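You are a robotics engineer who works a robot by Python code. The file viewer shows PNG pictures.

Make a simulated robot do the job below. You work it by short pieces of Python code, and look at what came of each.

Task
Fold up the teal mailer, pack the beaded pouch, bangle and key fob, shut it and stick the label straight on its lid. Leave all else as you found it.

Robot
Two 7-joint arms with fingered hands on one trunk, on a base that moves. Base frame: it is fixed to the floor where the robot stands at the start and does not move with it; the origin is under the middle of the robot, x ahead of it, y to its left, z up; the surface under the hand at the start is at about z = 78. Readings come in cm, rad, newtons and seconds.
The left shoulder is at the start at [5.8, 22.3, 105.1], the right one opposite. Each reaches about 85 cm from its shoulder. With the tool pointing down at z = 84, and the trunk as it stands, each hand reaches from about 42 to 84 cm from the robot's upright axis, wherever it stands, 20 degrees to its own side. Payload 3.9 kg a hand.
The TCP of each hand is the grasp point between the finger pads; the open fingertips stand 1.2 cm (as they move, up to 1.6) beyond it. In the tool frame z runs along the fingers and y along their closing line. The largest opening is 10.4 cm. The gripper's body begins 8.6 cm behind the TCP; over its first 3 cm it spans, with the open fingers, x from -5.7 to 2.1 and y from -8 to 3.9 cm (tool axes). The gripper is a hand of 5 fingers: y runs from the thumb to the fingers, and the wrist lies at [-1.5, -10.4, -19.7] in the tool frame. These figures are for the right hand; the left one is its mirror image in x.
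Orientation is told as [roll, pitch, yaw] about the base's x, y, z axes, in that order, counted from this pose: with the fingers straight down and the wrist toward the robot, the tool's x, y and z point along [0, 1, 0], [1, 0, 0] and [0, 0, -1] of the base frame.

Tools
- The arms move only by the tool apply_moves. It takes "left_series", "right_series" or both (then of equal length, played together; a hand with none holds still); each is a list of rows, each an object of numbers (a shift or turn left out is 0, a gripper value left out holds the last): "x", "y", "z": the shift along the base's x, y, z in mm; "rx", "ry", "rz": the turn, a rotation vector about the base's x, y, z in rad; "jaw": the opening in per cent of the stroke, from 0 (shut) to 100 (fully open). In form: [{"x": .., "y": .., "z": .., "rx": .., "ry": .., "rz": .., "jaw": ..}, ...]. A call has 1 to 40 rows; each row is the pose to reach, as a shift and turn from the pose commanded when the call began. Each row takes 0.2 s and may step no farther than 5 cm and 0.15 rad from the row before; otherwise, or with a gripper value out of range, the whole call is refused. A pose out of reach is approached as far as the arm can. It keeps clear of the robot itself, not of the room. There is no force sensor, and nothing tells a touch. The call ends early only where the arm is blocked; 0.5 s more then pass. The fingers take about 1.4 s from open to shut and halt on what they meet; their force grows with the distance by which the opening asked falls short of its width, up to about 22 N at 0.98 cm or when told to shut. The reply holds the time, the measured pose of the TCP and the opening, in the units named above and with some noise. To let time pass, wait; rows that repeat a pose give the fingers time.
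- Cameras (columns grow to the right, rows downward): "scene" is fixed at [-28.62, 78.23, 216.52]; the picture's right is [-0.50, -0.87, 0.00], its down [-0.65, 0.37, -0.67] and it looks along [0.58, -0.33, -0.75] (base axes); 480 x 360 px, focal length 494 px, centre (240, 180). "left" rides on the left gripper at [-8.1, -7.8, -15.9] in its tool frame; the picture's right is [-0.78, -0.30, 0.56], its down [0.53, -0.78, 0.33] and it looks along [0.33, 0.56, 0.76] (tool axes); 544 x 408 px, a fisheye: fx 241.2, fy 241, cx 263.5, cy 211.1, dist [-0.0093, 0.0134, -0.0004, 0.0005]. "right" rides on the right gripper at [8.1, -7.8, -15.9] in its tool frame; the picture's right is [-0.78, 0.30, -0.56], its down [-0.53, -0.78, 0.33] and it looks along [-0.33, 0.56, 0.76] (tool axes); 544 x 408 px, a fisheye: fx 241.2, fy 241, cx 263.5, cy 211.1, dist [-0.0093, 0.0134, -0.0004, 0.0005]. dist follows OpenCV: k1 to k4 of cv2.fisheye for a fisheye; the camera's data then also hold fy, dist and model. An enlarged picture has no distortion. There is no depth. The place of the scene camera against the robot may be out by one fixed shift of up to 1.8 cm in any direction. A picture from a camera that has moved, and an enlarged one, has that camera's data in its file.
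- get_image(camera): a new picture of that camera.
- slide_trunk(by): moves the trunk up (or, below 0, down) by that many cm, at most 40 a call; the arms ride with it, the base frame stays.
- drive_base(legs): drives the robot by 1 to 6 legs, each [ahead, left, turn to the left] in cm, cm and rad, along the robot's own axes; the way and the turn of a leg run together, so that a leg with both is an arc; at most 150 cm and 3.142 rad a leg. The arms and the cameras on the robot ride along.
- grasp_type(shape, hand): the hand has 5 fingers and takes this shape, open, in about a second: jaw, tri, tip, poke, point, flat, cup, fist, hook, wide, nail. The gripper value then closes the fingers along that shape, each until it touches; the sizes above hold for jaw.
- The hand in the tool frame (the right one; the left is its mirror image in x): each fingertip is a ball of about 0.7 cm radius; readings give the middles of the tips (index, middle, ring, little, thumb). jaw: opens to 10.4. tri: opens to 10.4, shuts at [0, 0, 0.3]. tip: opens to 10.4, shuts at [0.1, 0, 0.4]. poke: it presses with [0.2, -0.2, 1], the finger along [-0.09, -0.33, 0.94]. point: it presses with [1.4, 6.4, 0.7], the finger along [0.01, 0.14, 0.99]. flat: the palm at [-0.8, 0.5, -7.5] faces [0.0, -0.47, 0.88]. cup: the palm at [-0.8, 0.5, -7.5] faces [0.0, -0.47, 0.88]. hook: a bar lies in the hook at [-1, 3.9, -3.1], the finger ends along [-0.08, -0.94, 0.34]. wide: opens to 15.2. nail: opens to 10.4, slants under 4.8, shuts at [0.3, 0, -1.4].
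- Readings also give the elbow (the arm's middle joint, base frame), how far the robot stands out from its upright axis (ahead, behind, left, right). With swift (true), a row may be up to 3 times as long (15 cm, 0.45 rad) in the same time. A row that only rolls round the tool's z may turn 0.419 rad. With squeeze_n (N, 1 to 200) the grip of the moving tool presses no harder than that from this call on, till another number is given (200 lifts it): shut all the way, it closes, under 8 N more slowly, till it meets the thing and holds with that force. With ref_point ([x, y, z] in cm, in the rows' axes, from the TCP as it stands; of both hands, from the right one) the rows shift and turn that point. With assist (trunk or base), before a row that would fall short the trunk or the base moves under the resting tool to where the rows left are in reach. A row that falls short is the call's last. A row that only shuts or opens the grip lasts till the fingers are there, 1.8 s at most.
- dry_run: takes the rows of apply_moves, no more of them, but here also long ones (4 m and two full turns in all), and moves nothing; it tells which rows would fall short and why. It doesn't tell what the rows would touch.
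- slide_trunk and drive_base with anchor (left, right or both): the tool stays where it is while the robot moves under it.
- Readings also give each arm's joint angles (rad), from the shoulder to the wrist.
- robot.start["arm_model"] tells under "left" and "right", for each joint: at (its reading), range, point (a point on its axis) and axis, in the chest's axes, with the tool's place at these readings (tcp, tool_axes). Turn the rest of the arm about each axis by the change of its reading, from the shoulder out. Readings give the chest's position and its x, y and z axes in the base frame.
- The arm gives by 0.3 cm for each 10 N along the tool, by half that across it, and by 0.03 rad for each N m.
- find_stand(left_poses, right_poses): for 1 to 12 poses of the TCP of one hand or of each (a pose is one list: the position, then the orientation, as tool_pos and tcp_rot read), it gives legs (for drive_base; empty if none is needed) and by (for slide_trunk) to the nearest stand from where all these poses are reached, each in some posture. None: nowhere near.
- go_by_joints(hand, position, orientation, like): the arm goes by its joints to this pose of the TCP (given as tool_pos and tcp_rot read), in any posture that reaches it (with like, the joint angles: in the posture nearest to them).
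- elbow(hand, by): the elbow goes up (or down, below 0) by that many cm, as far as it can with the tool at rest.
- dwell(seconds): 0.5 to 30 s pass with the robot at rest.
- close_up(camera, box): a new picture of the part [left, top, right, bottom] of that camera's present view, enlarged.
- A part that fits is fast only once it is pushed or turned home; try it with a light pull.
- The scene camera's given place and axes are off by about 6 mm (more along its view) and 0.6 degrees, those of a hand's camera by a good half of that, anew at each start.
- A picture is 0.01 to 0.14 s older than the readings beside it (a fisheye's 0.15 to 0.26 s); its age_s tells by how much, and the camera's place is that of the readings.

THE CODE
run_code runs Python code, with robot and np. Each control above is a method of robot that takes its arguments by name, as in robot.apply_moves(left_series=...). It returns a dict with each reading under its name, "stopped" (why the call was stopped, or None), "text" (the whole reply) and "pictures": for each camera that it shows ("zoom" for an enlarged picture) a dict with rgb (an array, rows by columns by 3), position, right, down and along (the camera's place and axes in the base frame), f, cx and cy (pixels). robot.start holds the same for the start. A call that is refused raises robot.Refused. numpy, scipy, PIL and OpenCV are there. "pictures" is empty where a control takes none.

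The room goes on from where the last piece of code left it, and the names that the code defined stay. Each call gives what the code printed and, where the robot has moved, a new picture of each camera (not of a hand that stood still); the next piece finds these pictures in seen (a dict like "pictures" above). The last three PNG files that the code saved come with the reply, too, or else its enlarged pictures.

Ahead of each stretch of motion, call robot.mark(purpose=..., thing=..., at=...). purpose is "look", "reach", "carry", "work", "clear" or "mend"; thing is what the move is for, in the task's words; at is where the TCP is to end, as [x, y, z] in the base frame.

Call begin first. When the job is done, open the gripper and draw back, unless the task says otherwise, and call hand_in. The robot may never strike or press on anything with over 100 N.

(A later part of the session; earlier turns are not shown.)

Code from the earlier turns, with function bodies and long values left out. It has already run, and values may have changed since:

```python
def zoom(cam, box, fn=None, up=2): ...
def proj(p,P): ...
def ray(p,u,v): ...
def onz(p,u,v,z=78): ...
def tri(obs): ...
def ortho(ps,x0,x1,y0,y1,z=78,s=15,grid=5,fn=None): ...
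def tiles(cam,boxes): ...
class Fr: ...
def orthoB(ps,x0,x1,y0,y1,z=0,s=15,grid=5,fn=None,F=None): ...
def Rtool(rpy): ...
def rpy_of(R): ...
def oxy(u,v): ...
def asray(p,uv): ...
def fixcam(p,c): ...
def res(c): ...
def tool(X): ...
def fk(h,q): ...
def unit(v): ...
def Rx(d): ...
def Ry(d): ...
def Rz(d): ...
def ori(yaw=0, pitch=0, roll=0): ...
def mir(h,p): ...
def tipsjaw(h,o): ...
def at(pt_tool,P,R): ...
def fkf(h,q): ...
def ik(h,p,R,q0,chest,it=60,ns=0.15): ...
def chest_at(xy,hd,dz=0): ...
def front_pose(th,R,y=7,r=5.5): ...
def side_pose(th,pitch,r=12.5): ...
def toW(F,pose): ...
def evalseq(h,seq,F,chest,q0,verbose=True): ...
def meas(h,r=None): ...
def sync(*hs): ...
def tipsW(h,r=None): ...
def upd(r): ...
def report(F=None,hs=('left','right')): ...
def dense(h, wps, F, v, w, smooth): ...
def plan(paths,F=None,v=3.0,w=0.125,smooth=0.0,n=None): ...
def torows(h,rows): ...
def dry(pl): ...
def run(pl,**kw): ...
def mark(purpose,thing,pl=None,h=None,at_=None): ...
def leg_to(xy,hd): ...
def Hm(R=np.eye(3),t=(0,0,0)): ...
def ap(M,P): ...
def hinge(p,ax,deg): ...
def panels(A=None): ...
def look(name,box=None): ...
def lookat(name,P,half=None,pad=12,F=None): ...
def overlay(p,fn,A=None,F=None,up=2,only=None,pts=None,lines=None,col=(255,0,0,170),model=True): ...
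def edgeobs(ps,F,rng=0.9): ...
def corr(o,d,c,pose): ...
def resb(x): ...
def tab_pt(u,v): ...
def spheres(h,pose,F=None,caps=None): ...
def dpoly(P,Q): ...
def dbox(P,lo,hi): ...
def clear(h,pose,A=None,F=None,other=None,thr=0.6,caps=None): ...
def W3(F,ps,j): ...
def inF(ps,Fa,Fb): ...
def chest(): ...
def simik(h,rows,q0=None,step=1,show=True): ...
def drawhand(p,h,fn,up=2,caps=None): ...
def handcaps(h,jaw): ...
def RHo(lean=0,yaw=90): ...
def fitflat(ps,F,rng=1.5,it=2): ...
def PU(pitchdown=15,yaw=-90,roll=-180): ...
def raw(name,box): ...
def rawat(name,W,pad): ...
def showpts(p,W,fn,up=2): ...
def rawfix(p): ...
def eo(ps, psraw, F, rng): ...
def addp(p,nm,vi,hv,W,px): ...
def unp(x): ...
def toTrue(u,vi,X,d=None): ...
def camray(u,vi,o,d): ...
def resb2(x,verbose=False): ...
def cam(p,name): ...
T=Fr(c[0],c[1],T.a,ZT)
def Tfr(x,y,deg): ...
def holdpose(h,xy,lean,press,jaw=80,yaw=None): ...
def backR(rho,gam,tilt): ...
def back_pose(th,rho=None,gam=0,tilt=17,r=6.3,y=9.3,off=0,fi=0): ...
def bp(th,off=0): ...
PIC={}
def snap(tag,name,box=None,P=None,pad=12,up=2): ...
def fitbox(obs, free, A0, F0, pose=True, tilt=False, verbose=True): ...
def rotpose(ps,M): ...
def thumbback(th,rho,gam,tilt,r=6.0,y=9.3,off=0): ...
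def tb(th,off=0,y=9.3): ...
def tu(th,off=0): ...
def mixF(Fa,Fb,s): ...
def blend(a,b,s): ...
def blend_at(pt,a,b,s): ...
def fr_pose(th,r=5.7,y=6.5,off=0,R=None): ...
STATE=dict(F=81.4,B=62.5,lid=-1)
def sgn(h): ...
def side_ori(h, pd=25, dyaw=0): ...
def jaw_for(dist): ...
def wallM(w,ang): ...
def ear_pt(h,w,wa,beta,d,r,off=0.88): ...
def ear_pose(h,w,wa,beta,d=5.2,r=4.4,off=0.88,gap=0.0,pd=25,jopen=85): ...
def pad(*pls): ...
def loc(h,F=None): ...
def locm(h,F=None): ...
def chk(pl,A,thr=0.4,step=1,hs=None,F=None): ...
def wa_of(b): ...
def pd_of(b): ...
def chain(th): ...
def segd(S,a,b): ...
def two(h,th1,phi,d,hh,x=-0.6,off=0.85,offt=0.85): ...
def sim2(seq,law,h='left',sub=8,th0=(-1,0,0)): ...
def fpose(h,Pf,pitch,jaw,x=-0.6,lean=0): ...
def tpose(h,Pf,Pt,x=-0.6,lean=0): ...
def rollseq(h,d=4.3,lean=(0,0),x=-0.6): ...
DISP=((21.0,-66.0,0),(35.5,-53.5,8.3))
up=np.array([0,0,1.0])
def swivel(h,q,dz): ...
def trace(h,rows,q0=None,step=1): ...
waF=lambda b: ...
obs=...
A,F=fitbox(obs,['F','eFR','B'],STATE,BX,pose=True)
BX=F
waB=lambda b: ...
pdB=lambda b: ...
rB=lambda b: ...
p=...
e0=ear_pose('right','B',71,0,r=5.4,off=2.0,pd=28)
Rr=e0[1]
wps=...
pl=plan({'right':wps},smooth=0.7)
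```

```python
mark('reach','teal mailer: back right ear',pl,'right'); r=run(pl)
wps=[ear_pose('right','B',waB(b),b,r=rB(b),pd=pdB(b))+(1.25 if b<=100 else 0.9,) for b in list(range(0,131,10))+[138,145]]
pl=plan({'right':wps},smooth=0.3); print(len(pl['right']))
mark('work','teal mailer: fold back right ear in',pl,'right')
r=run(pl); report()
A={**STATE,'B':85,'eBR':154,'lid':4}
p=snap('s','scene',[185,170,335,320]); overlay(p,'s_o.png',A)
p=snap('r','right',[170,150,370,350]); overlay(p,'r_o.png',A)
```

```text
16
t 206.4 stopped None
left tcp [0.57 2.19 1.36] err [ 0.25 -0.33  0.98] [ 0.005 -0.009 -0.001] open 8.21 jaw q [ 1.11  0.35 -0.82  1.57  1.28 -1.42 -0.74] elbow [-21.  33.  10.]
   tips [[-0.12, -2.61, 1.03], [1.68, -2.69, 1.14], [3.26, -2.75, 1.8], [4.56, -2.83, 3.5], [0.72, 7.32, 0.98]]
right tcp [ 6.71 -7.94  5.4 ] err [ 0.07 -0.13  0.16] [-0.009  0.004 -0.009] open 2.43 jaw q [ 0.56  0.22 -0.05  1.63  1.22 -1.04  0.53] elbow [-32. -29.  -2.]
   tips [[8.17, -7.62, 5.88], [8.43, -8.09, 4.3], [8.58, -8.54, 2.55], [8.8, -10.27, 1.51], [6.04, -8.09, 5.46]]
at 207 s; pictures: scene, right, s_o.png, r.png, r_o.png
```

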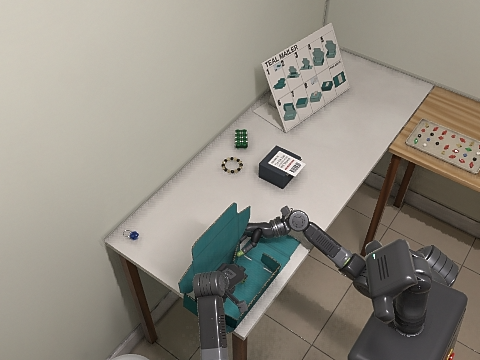

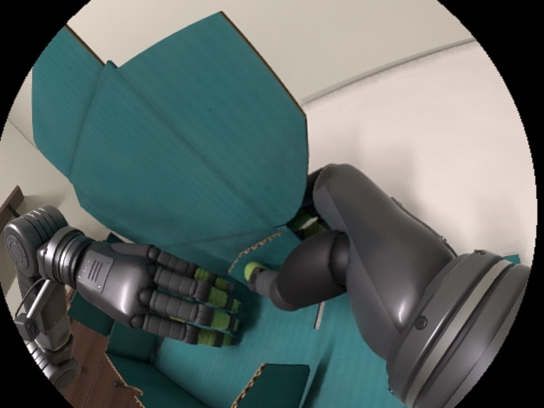

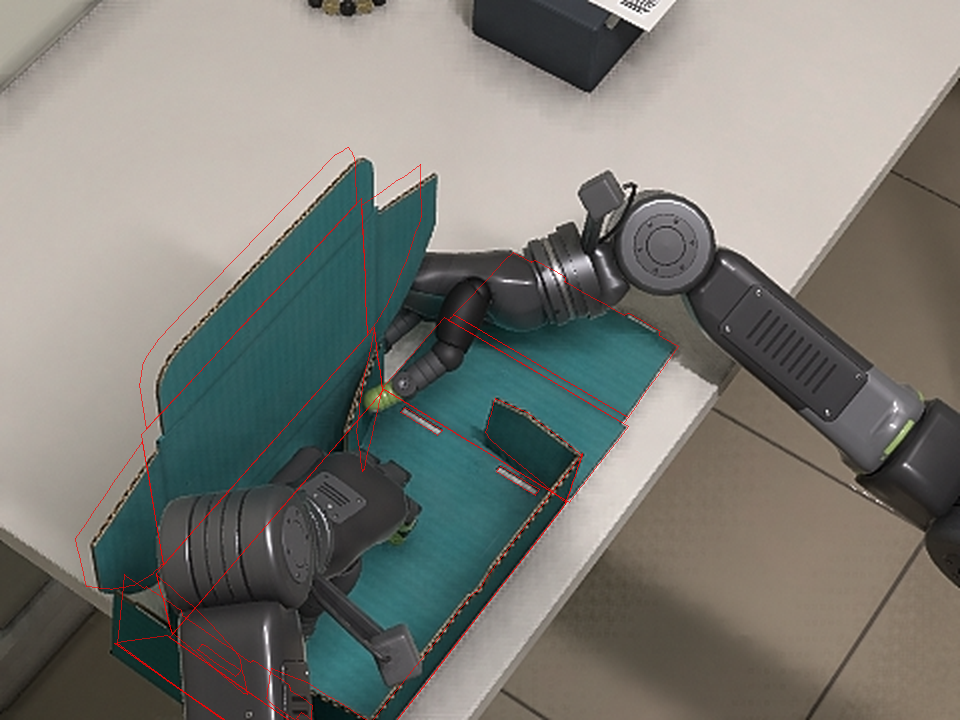

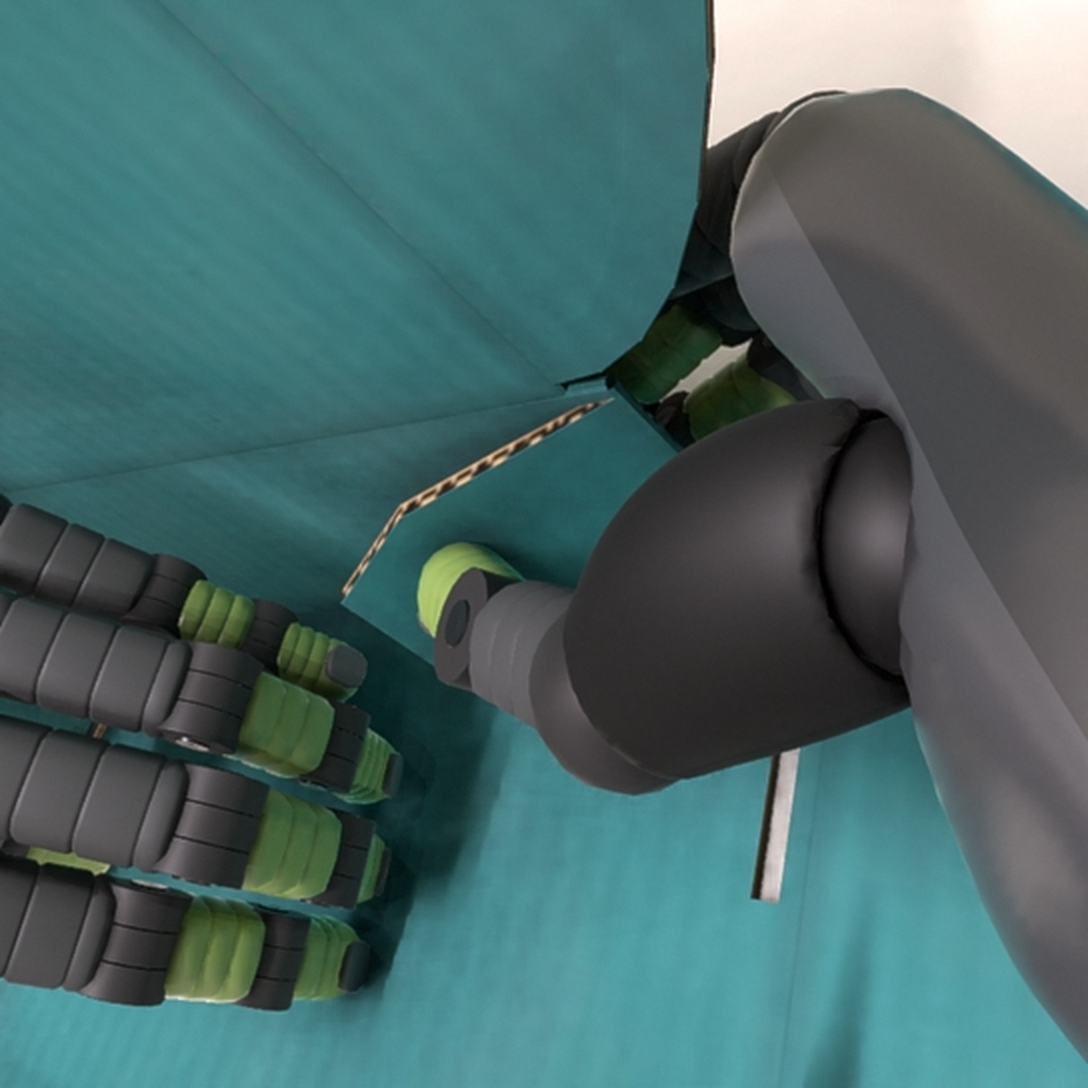

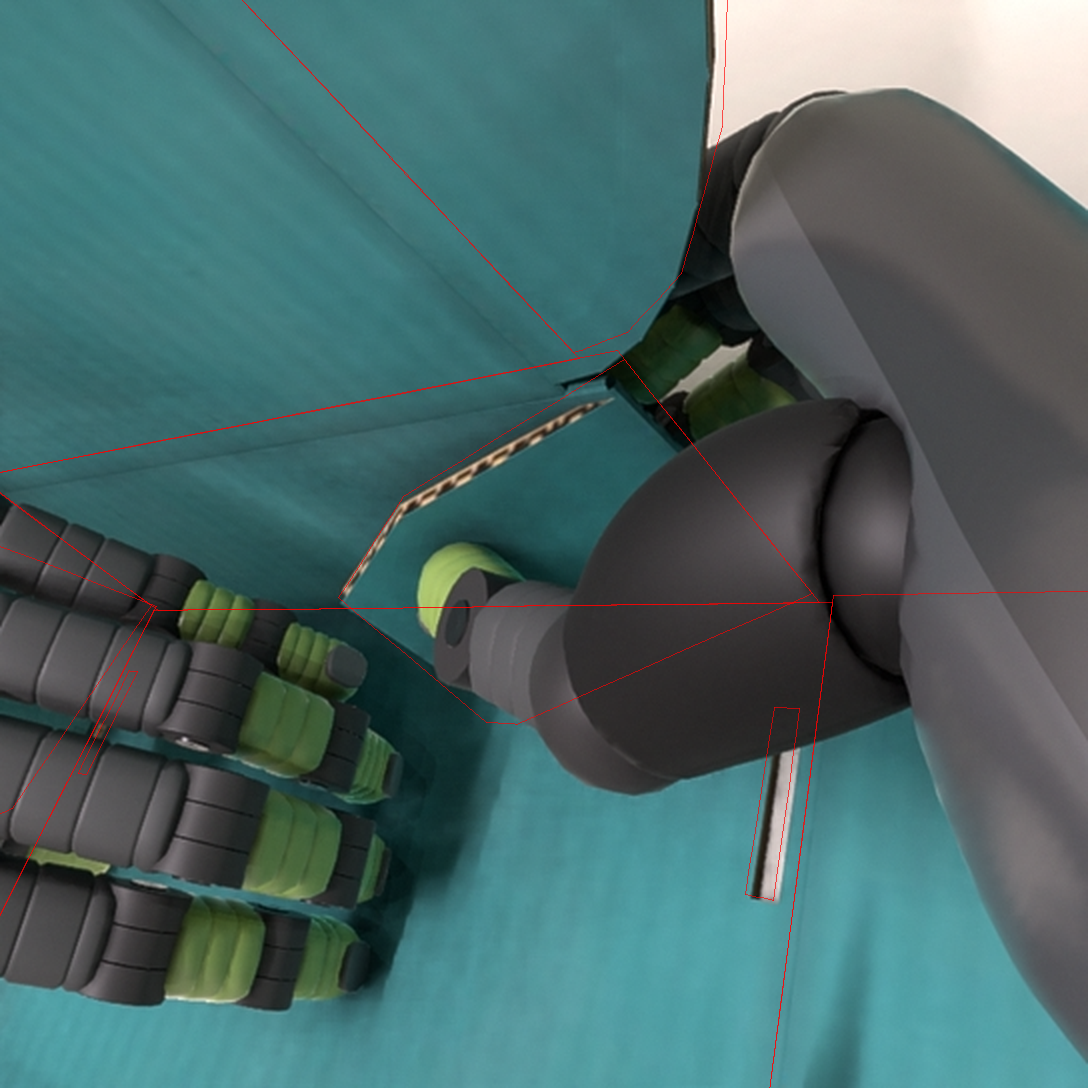

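```python
def pose2(h,Pt,Pi,zh):
    Pt=np.array(Pt,float); Pi=np.array(Pi,float); D=np.linalg.norm(Pi-Pt); jaw=jaw_for(np.sqrt(D*D-0.37)); tp=tipsjaw(h,jaw*0.104)
    def tri_(u,z): u=unit(u); z=unit(np.array(z,float)-u*(u@np.array(z,float))); return np.c_[np.cross(u,z),u,z]
    R=tri_(Pi-Pt,zh)@tri_(tp[0]-tp[4],[0,0,1]).T
    return at(tp[4],Pt,R)+(jaw,)
AJ={**STATE,'B':89,'eBR':86,'lid':3}
for Pi,zh in (((8.6,-9.6,4.8),(0,0.8,-0.6)),((8.6,-9.6,4.2),(0,0.8,-0.6)),((8.5,-10.2,4.5),(0,0.84,-0.54)),((8.5,-10.2,5.2),(0,0.84,-0.54))):
    ps=pose2('right',(0.3,-13.6,0.92),Pi,zh); print(ps[0].round(1),round(ps[2]),(tipsjaw('right',ps[2]*.104)@ps[1].T+ps[0]).round(1).tolist(),'wr',(ps[0]+ps[1]@[-1.5,-10.4,-19.7]).round(1))
    print('   ',clear('right',W3(BX,ps,ps[2]),AJ,thr=1.0))
    q=trace('right',[W3(BX,blend(loc('right'),ps,s),50) for s in (0.33,0.66,1)],step=5)
```

```text
[  4.6 -12.    2.8] 82 [[8.6, -9.6, 4.8], [9.4, -10.4, 3.6], [10.4, -11.6, 2.7], [11.1, -13.8, 2.7], [0.3, -13.6, 0.9]] wr [ -2.3 -31.7  10.6]
    ['table:td 0.1', 'B:f0m -0.1', 'lid:f0m 0.6', 'eBR:f0m -0.1', 'dR:f0p -0.2', 'oR:td -0.1']
0 0.0 [ 0.58  0.28 -0.08  1.59  1.33 -1.07  0.28] el [-32. -31.  -1.] wr [ -3. -29.   9.] 47.0
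2 0.0 [ 0.63  0.38 -0.12  1.55  1.44 -1.15 -0.15] el [-31. -34.   1.] wr [ -2. -32.  11.] 48.0
[  4.6 -12.    2.5] 80 [[8.6, -9.6, 4.2], [9.4, -10.5, 3.0], [10.3, -11.6, 2.1], [11.0, -13.8, 2.1], [0.3, -13.6, 0.9]] wr [ -1.9 -31.5  11. ]
    ['table:td 0.1', 'B:f0m -0.0', 'lid:f0m 0.9', 'eBR:f0m -0.0', 'dR:f0p 0.2', 'oR:td -0.1']
0 0.0 [ 0.59  0.28 -0.08  1.58  1.32 -1.08  0.3 ] el [-31. -31.  -1.] wr [ -3. -29.   9.] 47.0
2 0.0 [ 0.65  0.39 -0.14  1.54  1.42 -1.18 -0.09] el [-30. -34.   1.] wr [ -2. -32.  11.] 48.0
[  4.6 -12.3   2.7] 78 [[8.5, -10.2, 4.5], [9.3, -11.0, 3.2], [10.1, -12.1, 2.2], [10.8, -14.3, 2.0], [0.3, -13.6, 0.9]] wr [ -2.5 -32.3   9.4]
    ['table:td 0.1', 'B:f0m 0.0', 'eBR:f0m 0.0', 'dR:f0p 0.6', 'oR:td -0.1']
0 0.0 [ 0.58  0.27 -0.07  1.58  1.34 -1.06  0.29] el [-32. -31.  -1.] wr [ -3. -29.   9.] 47.0
2 0.0 [ 0.61  0.37 -0.09  1.53  1.47 -1.15 -0.13] el [-31. -34.   0.] wr [ -3. -32.   9.] 48.0
[  4.6 -12.3   3. ] 81 [[8.5, -10.2, 5.2], [9.3, -10.9, 3.9], [10.3, -12.0, 3.0], [10.9, -14.2, 2.8], [0.3, -13.6, 0.9]] wr [ -2.9 -32.5   8.8]
    ['table:td 0.1', 'B:f0m -0.1', 'lid:f0m 0.7', 'eBR:f0m -0.1', 'dR:f0p 0.1', 'oR:td -0.1']
0 0.0 [ 0.57  0.27 -0.06  1.59  1.35 -1.05  0.27] el [-32. -31.  -1.] wr [ -3. -29.   9.] 47.0
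2 0.0 [ 0.59  0.36 -0.07  1.54  1.5  -1.13 -0.2 ] el [-32. -33.  -0.] wr [ -3. -32.   9.] 48.0
at 207 s; pictures: none, as the robot has not moved
```

```python
z0=(0,0.966,-0.26); zh=(0,0.8,-0.6)
wps=[pose2('right',(4.3,-9.4,5.2),(8.6,-8.2,5.5),z0)+(1.2,),pose2('right',(3.0,-11.6,4.8),(8.65,-8.9,5.1),(0,0.92,-0.38))+(1.3,),pose2('right',(2.0,-13.7,3.4),(8.7,-9.4,4.6),(0,0.86,-0.5))+(1.3,),pose2('right',(0.6,-13.7,1.4),(8.65,-9.6,4.6),zh)+(1.0,)]
holdJ=pose2('right',(0.4,-13.6,0.92),(8.65,-9.6,4.6),zh)
wps+=[(holdJ[0]-up*0.45,holdJ[1],holdJ[2],0.4)]
pl=plan({'right':wps},smooth=0.4,w=0.1); print(len(pl['right']),[round(w[2]) for w in wps])
chk(pl,{**AJ,'eBR':180},thr=0.25,step=2)
mark('work','teal mailer: hold back wall upright and side panel down',pl,'right'); r=run(pl); report()
p=snap('s','scene',[185,190,315,320]); overlay(p,'s_o.png',AJ)
p=snap('l','left',[120,60,340,280]); overlay(p,'l_o.png',AJ)
p=look('right',[150,120,400,370]); PIC['r']=p; overlay(p,'r_o.png',AJ)
```

```text
13 [28, 46, 63, 78, 81]
2 right ['B:f0d 0.1', 'eBR:f0d 0.1']
4 right ['B:f0d 0.2', 'eBR:f0d 0.2']
6 right ['B:f0d 0.2', 'eBR:f0d 0.2']
8 right ['B:f0d 0.2', 'eBR:f0d 0.2', 'dR:palm0 0.2']
10 right ['B:f0m 0.1', 'eBR:f0m 0.1', 'dR:f0p -0.0']
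12 right ['table:td -0.3', 'B:f0m -0.0', 'eBR:f0m -0.0', 'oR:td -0.5']
t 210.1 stopped None
left tcp [0.56 2.21 1.36] err [ 0.25 -0.32  0.98] [ 0.005 -0.009 -0.001] open 8.22 jaw q [ 1.11  0.35 -0.82  1.57  1.28 -1.41 -0.74] elbow [-21.  33.  10.]
   tips [[-0.13, -2.6, 1.03], [1.67, -2.68, 1.14], [3.25, -2.73, 1.8], [4.55, -2.82, 3.5], [0.78, 7.33, 0.98]]
right tcp [  4.73 -12.33   2.79] err [ 0.01 -0.37  0.5 ] [-0.002  0.003 -0.008] open 8.33 jaw q [ 0.63  0.36 -0.07  1.55  1.4  -1.21 -0.14] elbow [-30. -33.   0.]
   tips [[8.76, -9.89, 4.58], [9.52, -10.78, 3.4], [10.42, -11.92, 2.62], [11.25, -13.99, 2.47], [0.34, -13.63, 1.23]]
at 210 s; pictures: scene, right, l.png, l_o.png, r_o.png
```

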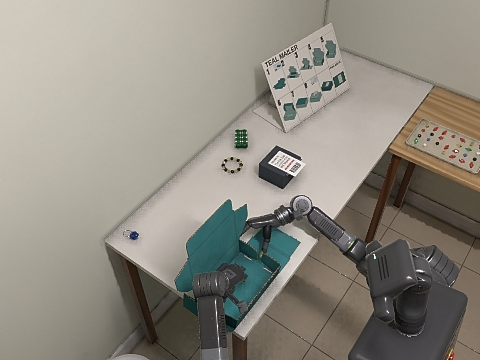

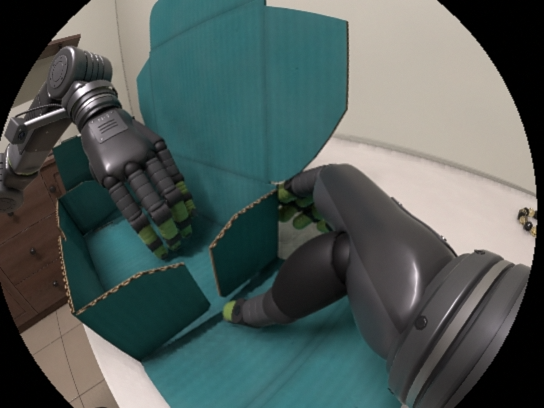

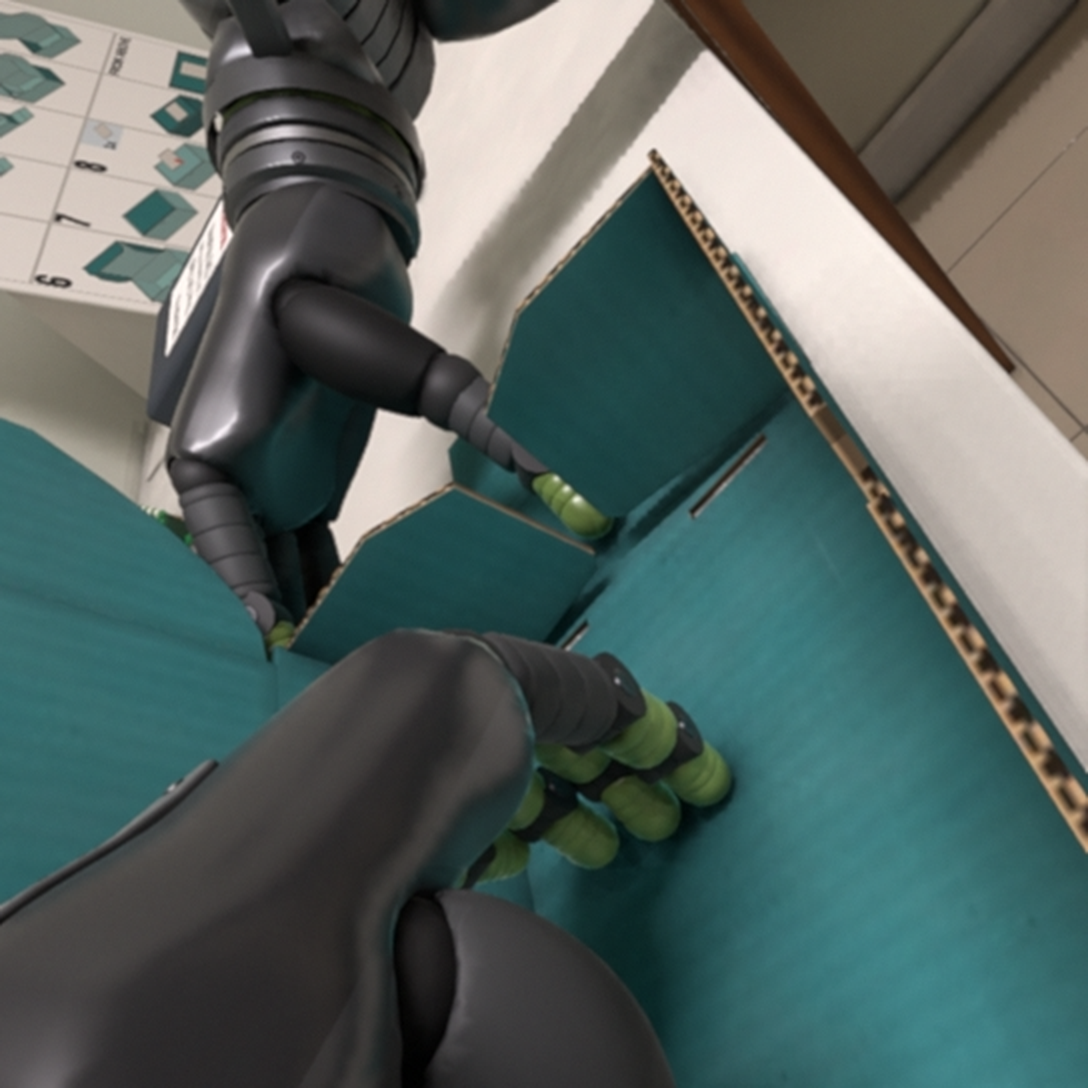

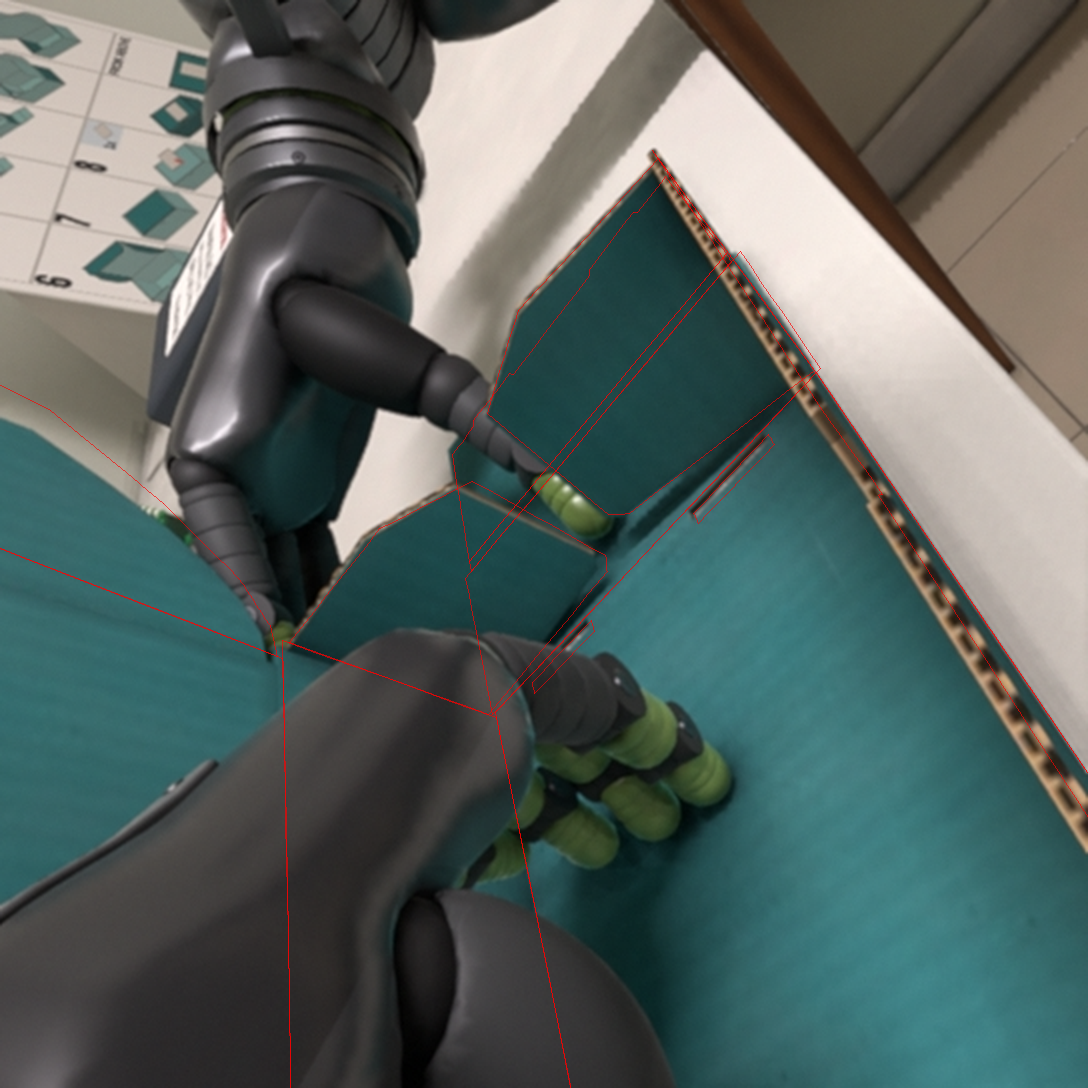

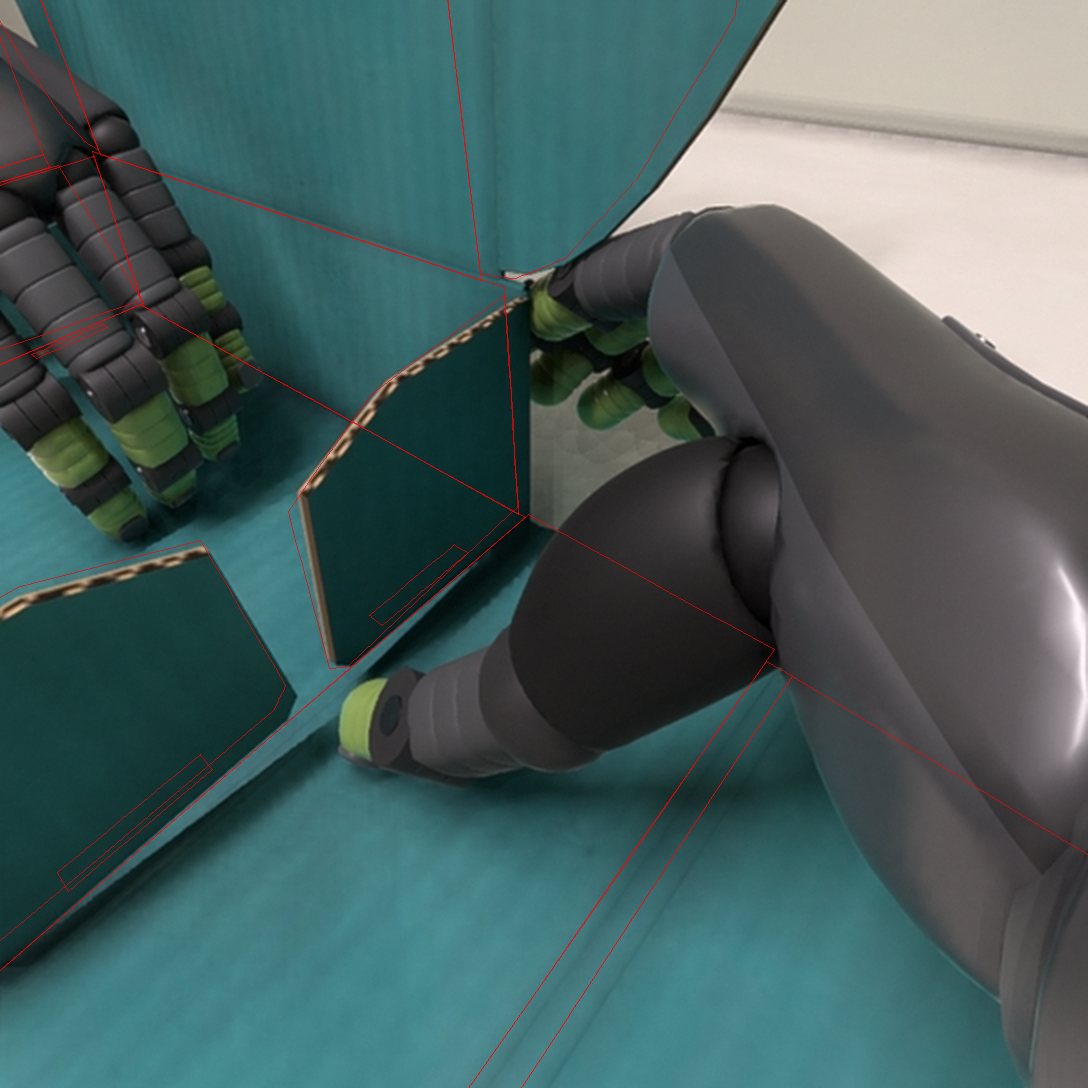

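```python
STATE.update(B=86.5,eBR=88,lid=0)
l0=locm('left')
c0=tpose('left',*two('left',53,47,4.2,5.0,off=1.9,offt=1.9),x=-0.8,lean=10)[0]
wl=[(l0[0]+up*1.2,l0[1],80,1.6),(l0[0]+up*10.5,l0[1],80),fpose('left',np.array([4.5,17.0]),8,80,-0.3,7),fpose('left',np.array([14.0,18.6]),28,72,-0.5,8),fpose('left',np.array([18.2,16.0]),55,62,-0.8,9),fpose('left',np.array([17.8,12.4]),78,57,-0.8,10),c0+(1.5,)]
pl=plan({'left':wl},smooth=0.9,w=0.125); print(len(pl['left']),c0[0].round(1),c0[2])
chk(pl,STATE,thr=0.8); simik('left',pl['left'])
mark('reach','teal mailer: left side wall',pl,'left'); r=run(pl); report()
p=snap('s','scene',[165,200,325,360]); overlay(p,'s_o.png',STATE)
p=snap('r','right',[0,100,220,320]); overlay(p,'r_o.png',STATE)
```

```text
22 [-1.1 16.9  7. ] 63.88014938065212
0 left ['table:f0d 0.1', 'base:f0d -0.1']
simik left worst margin,row,joint,err (np.float64(0.34), 21, 6, np.float64(0.0)) end q [ 0.57  0.13  0.22  1.07  2.4  -1.67 -1.55]
t 215.8 stopped None
left tcp [-1.18 16.74  6.78] err [-0.07 -0.16 -0.18] [0.007 0.003 0.003] open 6.62 jaw q [ 0.55  0.17  0.14  1.09  2.47 -1.62 -1.58] elbow [-33.  28.  -2.]
   tips [[-1.77, 16.8, 10.82], [-0.03, 17.19, 10.79], [1.59, 17.8, 10.64], [2.87, 19.44, 10.7], [-1.12, 15.85, 2.77]]
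right tcp [  4.77 -12.27   2.72] err [ 0.05 -0.32  0.43] [-0.006  0.005 -0.009] open 8.23 jaw q [ 0.63  0.36 -0.07  1.56  1.4  -1.21 -0.13] elbow [-30. -33.   0.]
   tips [[8.76, -9.84, 4.5], [9.48, -10.88, 3.23], [9.88, -12.11, 2.22], [10.82, -13.9, 2.13], [0.39, -13.57, 1.23]]
at 216 s; pictures: scene, left, s_o.png, r.png, r_o.png
```

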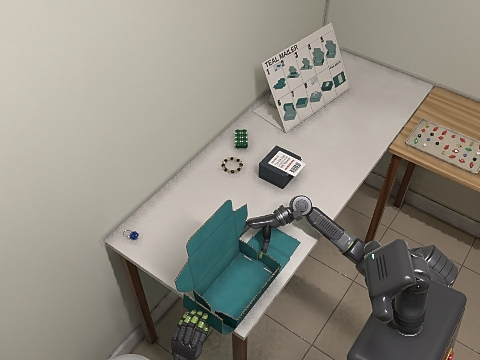

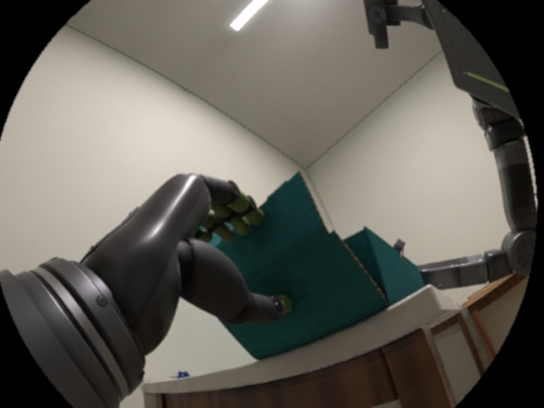

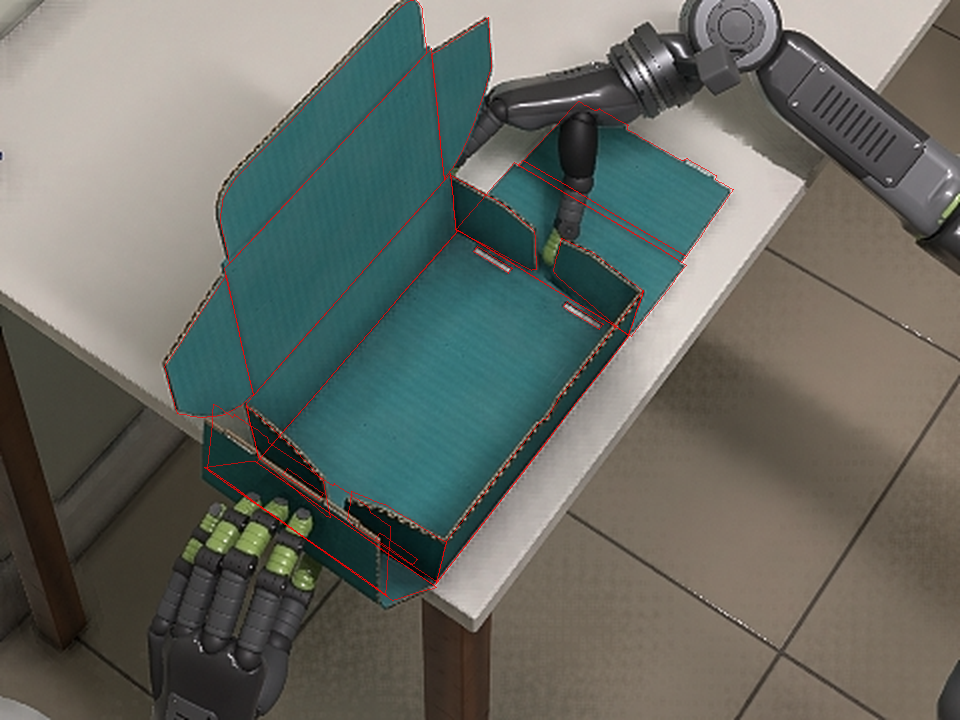

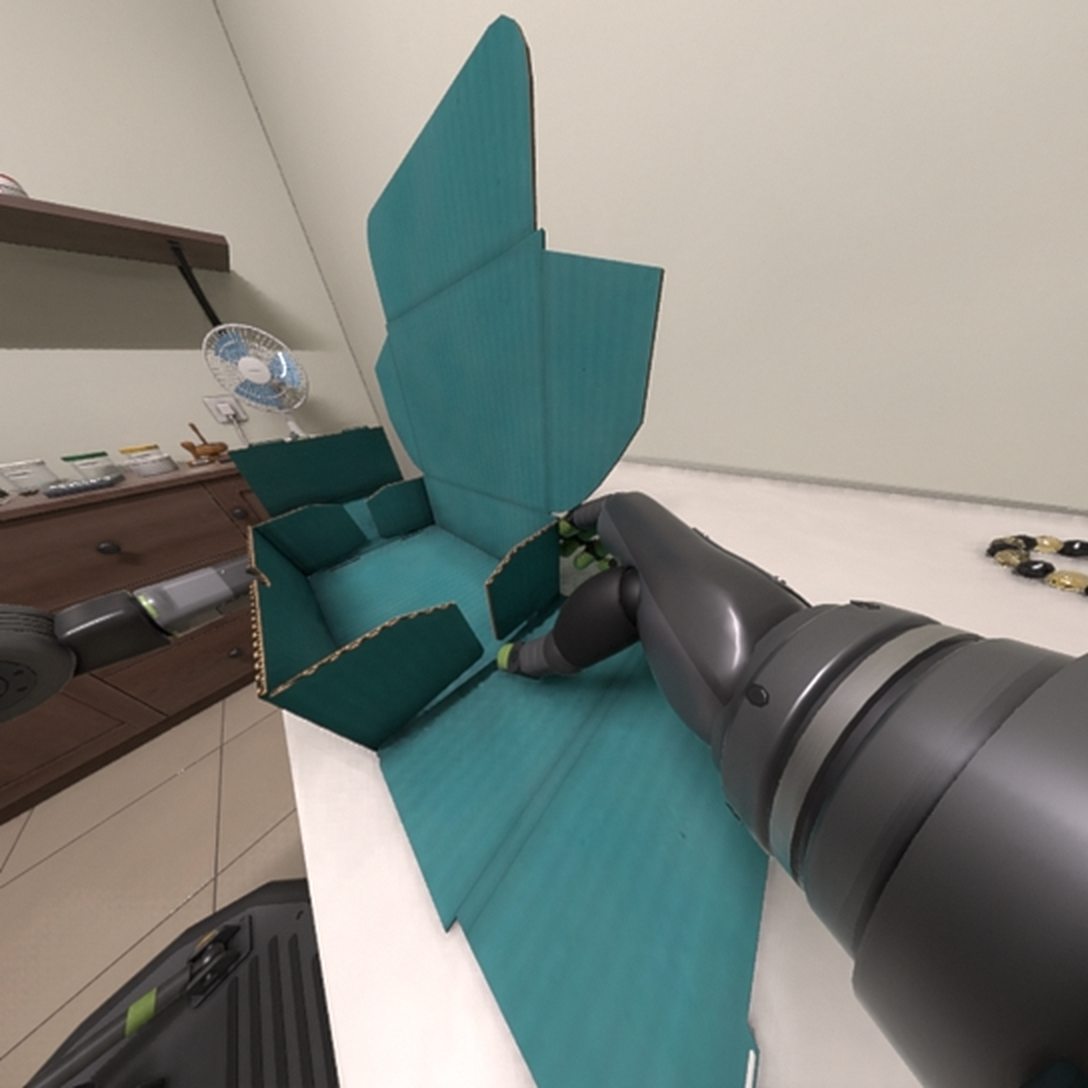

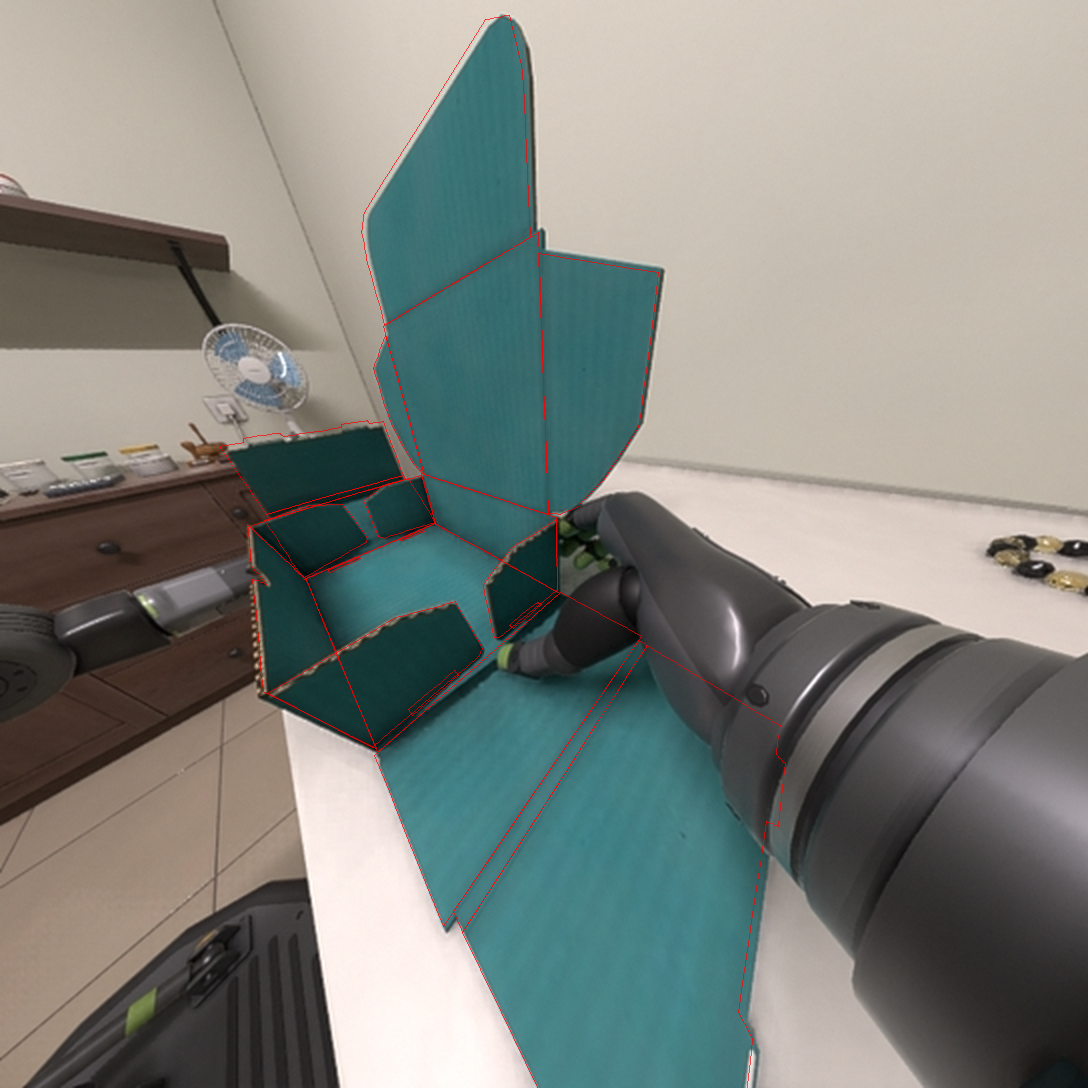

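```python
S2=[(53,52,5.0,10),(66,56,5.0,10),(78,62,5.0,10),(85,72,5.1,8),(87,85,5.1,6),(88,97,5.0,5),(88.5,110,4.7,4)]
wps=[tpose('left',*two('left',t1,ph,4.2,hh),x=-0.8,lean=ln)[0]+(1.0,) for t1,ph,hh,ln in S2]
pl=plan({'left':wps},smooth=0.5,w=0.085); print(len(pl['left']))
mark('work','teal mailer: roll left inner wall over the ears',pl,'left'); r=run(pl); report()
A={**STATE,'oL':89,'sL':55,'iL':55,'eFL':90,'eBL':90}
p=snap('s','scene',[175,260,265,350]); overlay(p,'s_o.png',A)
p=snap('r','right',[40,160,160,280]); overlay(p,'r_o.png',A)
p=look('left',[250,130,430,310]); PIC['l']=p; overlay(p,'l_o.png',A)
```

```text
17
t 219.7 stopped None
left tcp [-1.04  9.86  6.19] err [ 0.03  0.01 -0.09] [ 0.007 -0.002  0.002] open 4.52 jaw q [ 0.89  0.52 -0.42  1.63  1.66 -1.42 -0.95] elbow [-26.  38.   6.]
   tips [[-1.63, 6.98, 7.06], [0.15, 6.93, 7.19], [1.69, 7.21, 7.65], [3.14, 7.55, 8.87], [-1.05, 12.58, 4.59]]
right tcp [  4.77 -12.26   2.71] err [ 0.05 -0.3   0.42] [-0.006  0.005 -0.009] open 8.23 jaw q [ 0.63  0.36 -0.07  1.56  1.39 -1.21 -0.13] elbow [-30. -33.   0.]
   tips [[8.75, -9.83, 4.49], [9.48, -10.87, 3.22], [9.88, -12.1, 2.21], [10.82, -13.89, 2.12], [0.39, -13.56, 1.22]]
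at 220 s; pictures: scene, left, r.png, r_o.png, l_o.png
```

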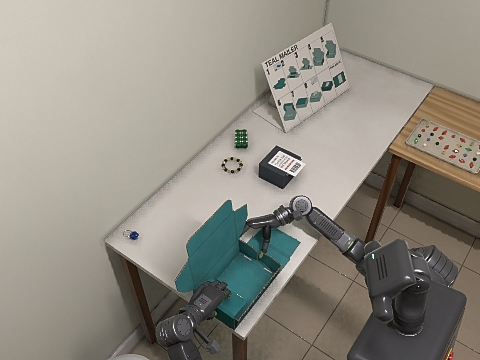

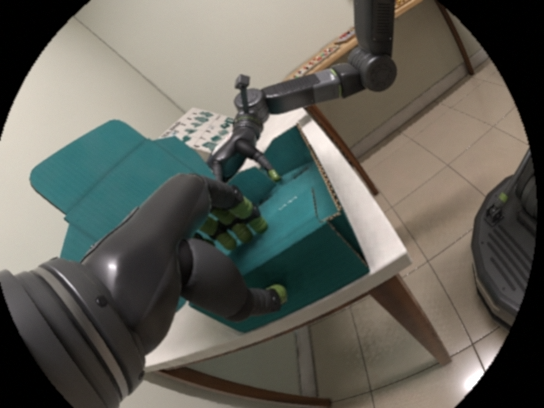

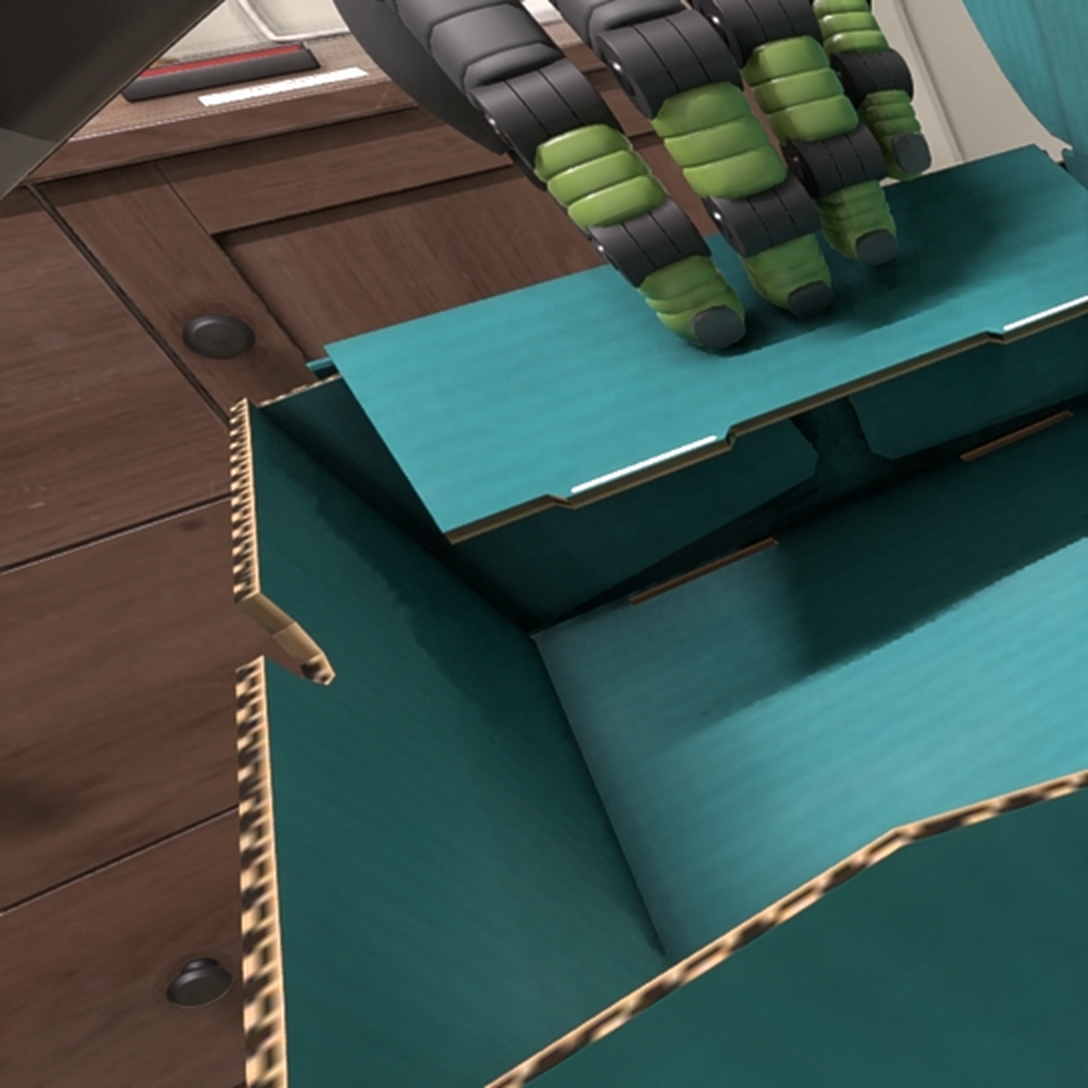

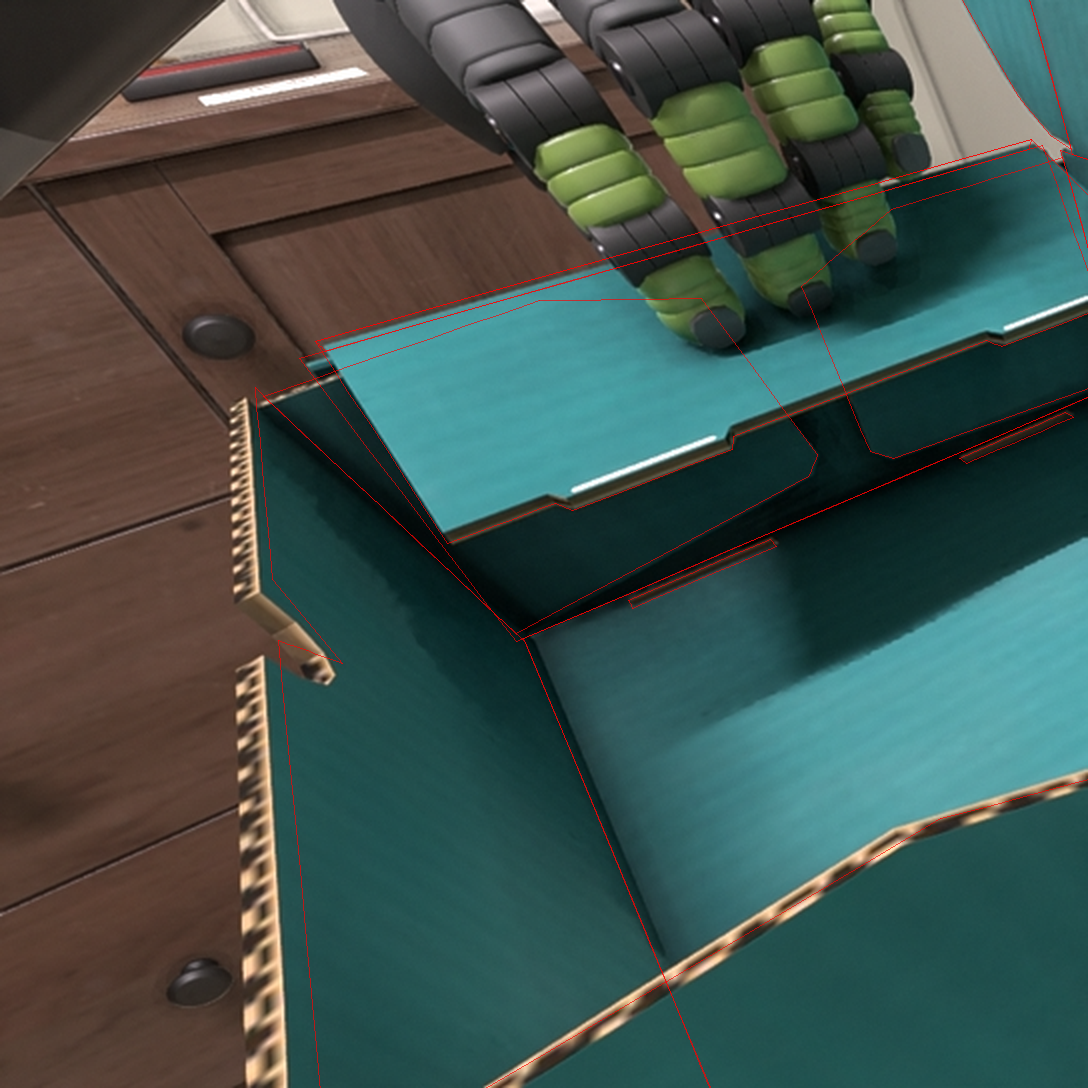

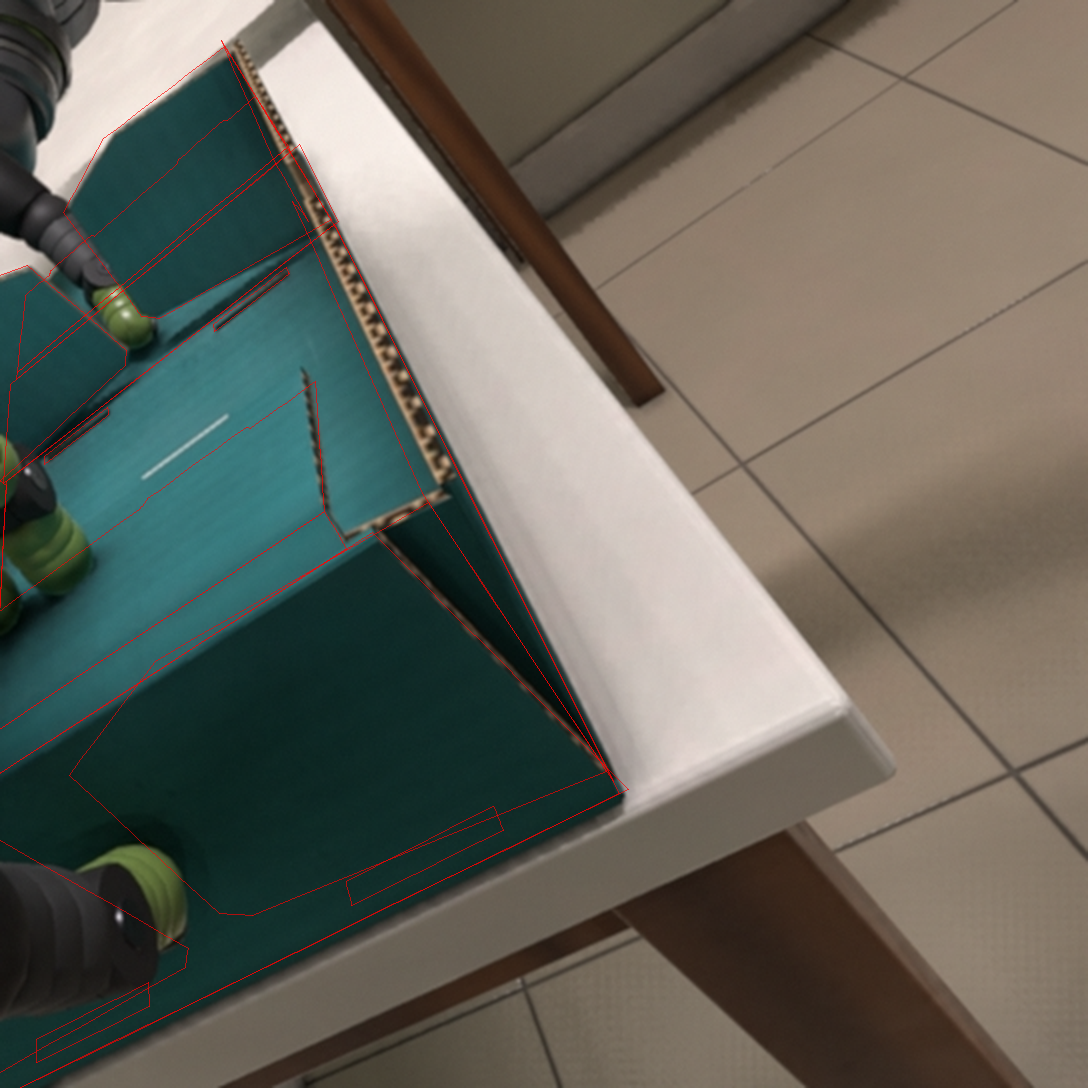

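```python
S3=[(89,124,4.2,4.4,3),(89.5,138,4.2,4.1,3),(90,152,4.3,3.8,2),(90,164,4.4,3.4,2),(90,172,4.5,3.1,2)]
wps=[tpose('left',*two('left',t1,ph,d,hh),x=-0.8,lean=ln)[0]+(0.7,) for t1,ph,d,hh,ln in S3]
print([round(w[2]) for w in wps])
pl=plan({'left':wps},smooth=0.4,w=0.07); print(len(pl['left']))
mark('work','teal mailer: roll left inner wall down into its slots',pl,'left'); r=run(pl); report()
A={**STATE,'F':81,'oL':90,'sL':87,'iL':87,'eFL':90,'eBL':90}
p=snap('s','scene',[175,260,265,350]); overlay(p,'s_o.png',A)
p=snap('r','right',[50,180,150,280]); overlay(p,'r_o.png',A)
p=look('left',[220,130,400,310]); PIC['l']=p; overlay(p,'l_o.png',A)
```

```text
[39, 33, 26, 19, 14]
8
t 221.9 stopped None
left tcp [-0.77 10.07  4.77] err [ 0.29 -0.84  1.3 ] [-0.03  -0.02  -0.005] open 4.13 jaw q [ 1.08  0.5  -0.64  1.63  1.44 -1.57 -0.78] elbow [-23.  37.  10.]
   tips [[-1.44, 7.11, 4.45], [0.39, 7.12, 4.66], [2.05, 7.54, 4.94], [3.48, 7.46, 6.35], [-0.76, 12.43, 4.46]]
right tcp [  4.73 -12.39   2.67] err [ 0.01 -0.44  0.38] [-0.003  0.005 -0.011] open 8.38 jaw q [ 0.63  0.35 -0.07  1.55  1.39 -1.21 -0.13] elbow [-31. -33.   0.]
   tips [[8.71, -9.98, 4.46], [9.44, -11.02, 3.19], [9.84, -12.24, 2.17], [10.78, -14.03, 2.08], [0.45, -13.54, 1.06]]
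at 226 s; pictures: scene, left, r.png, r_o.png, l_o.png
```

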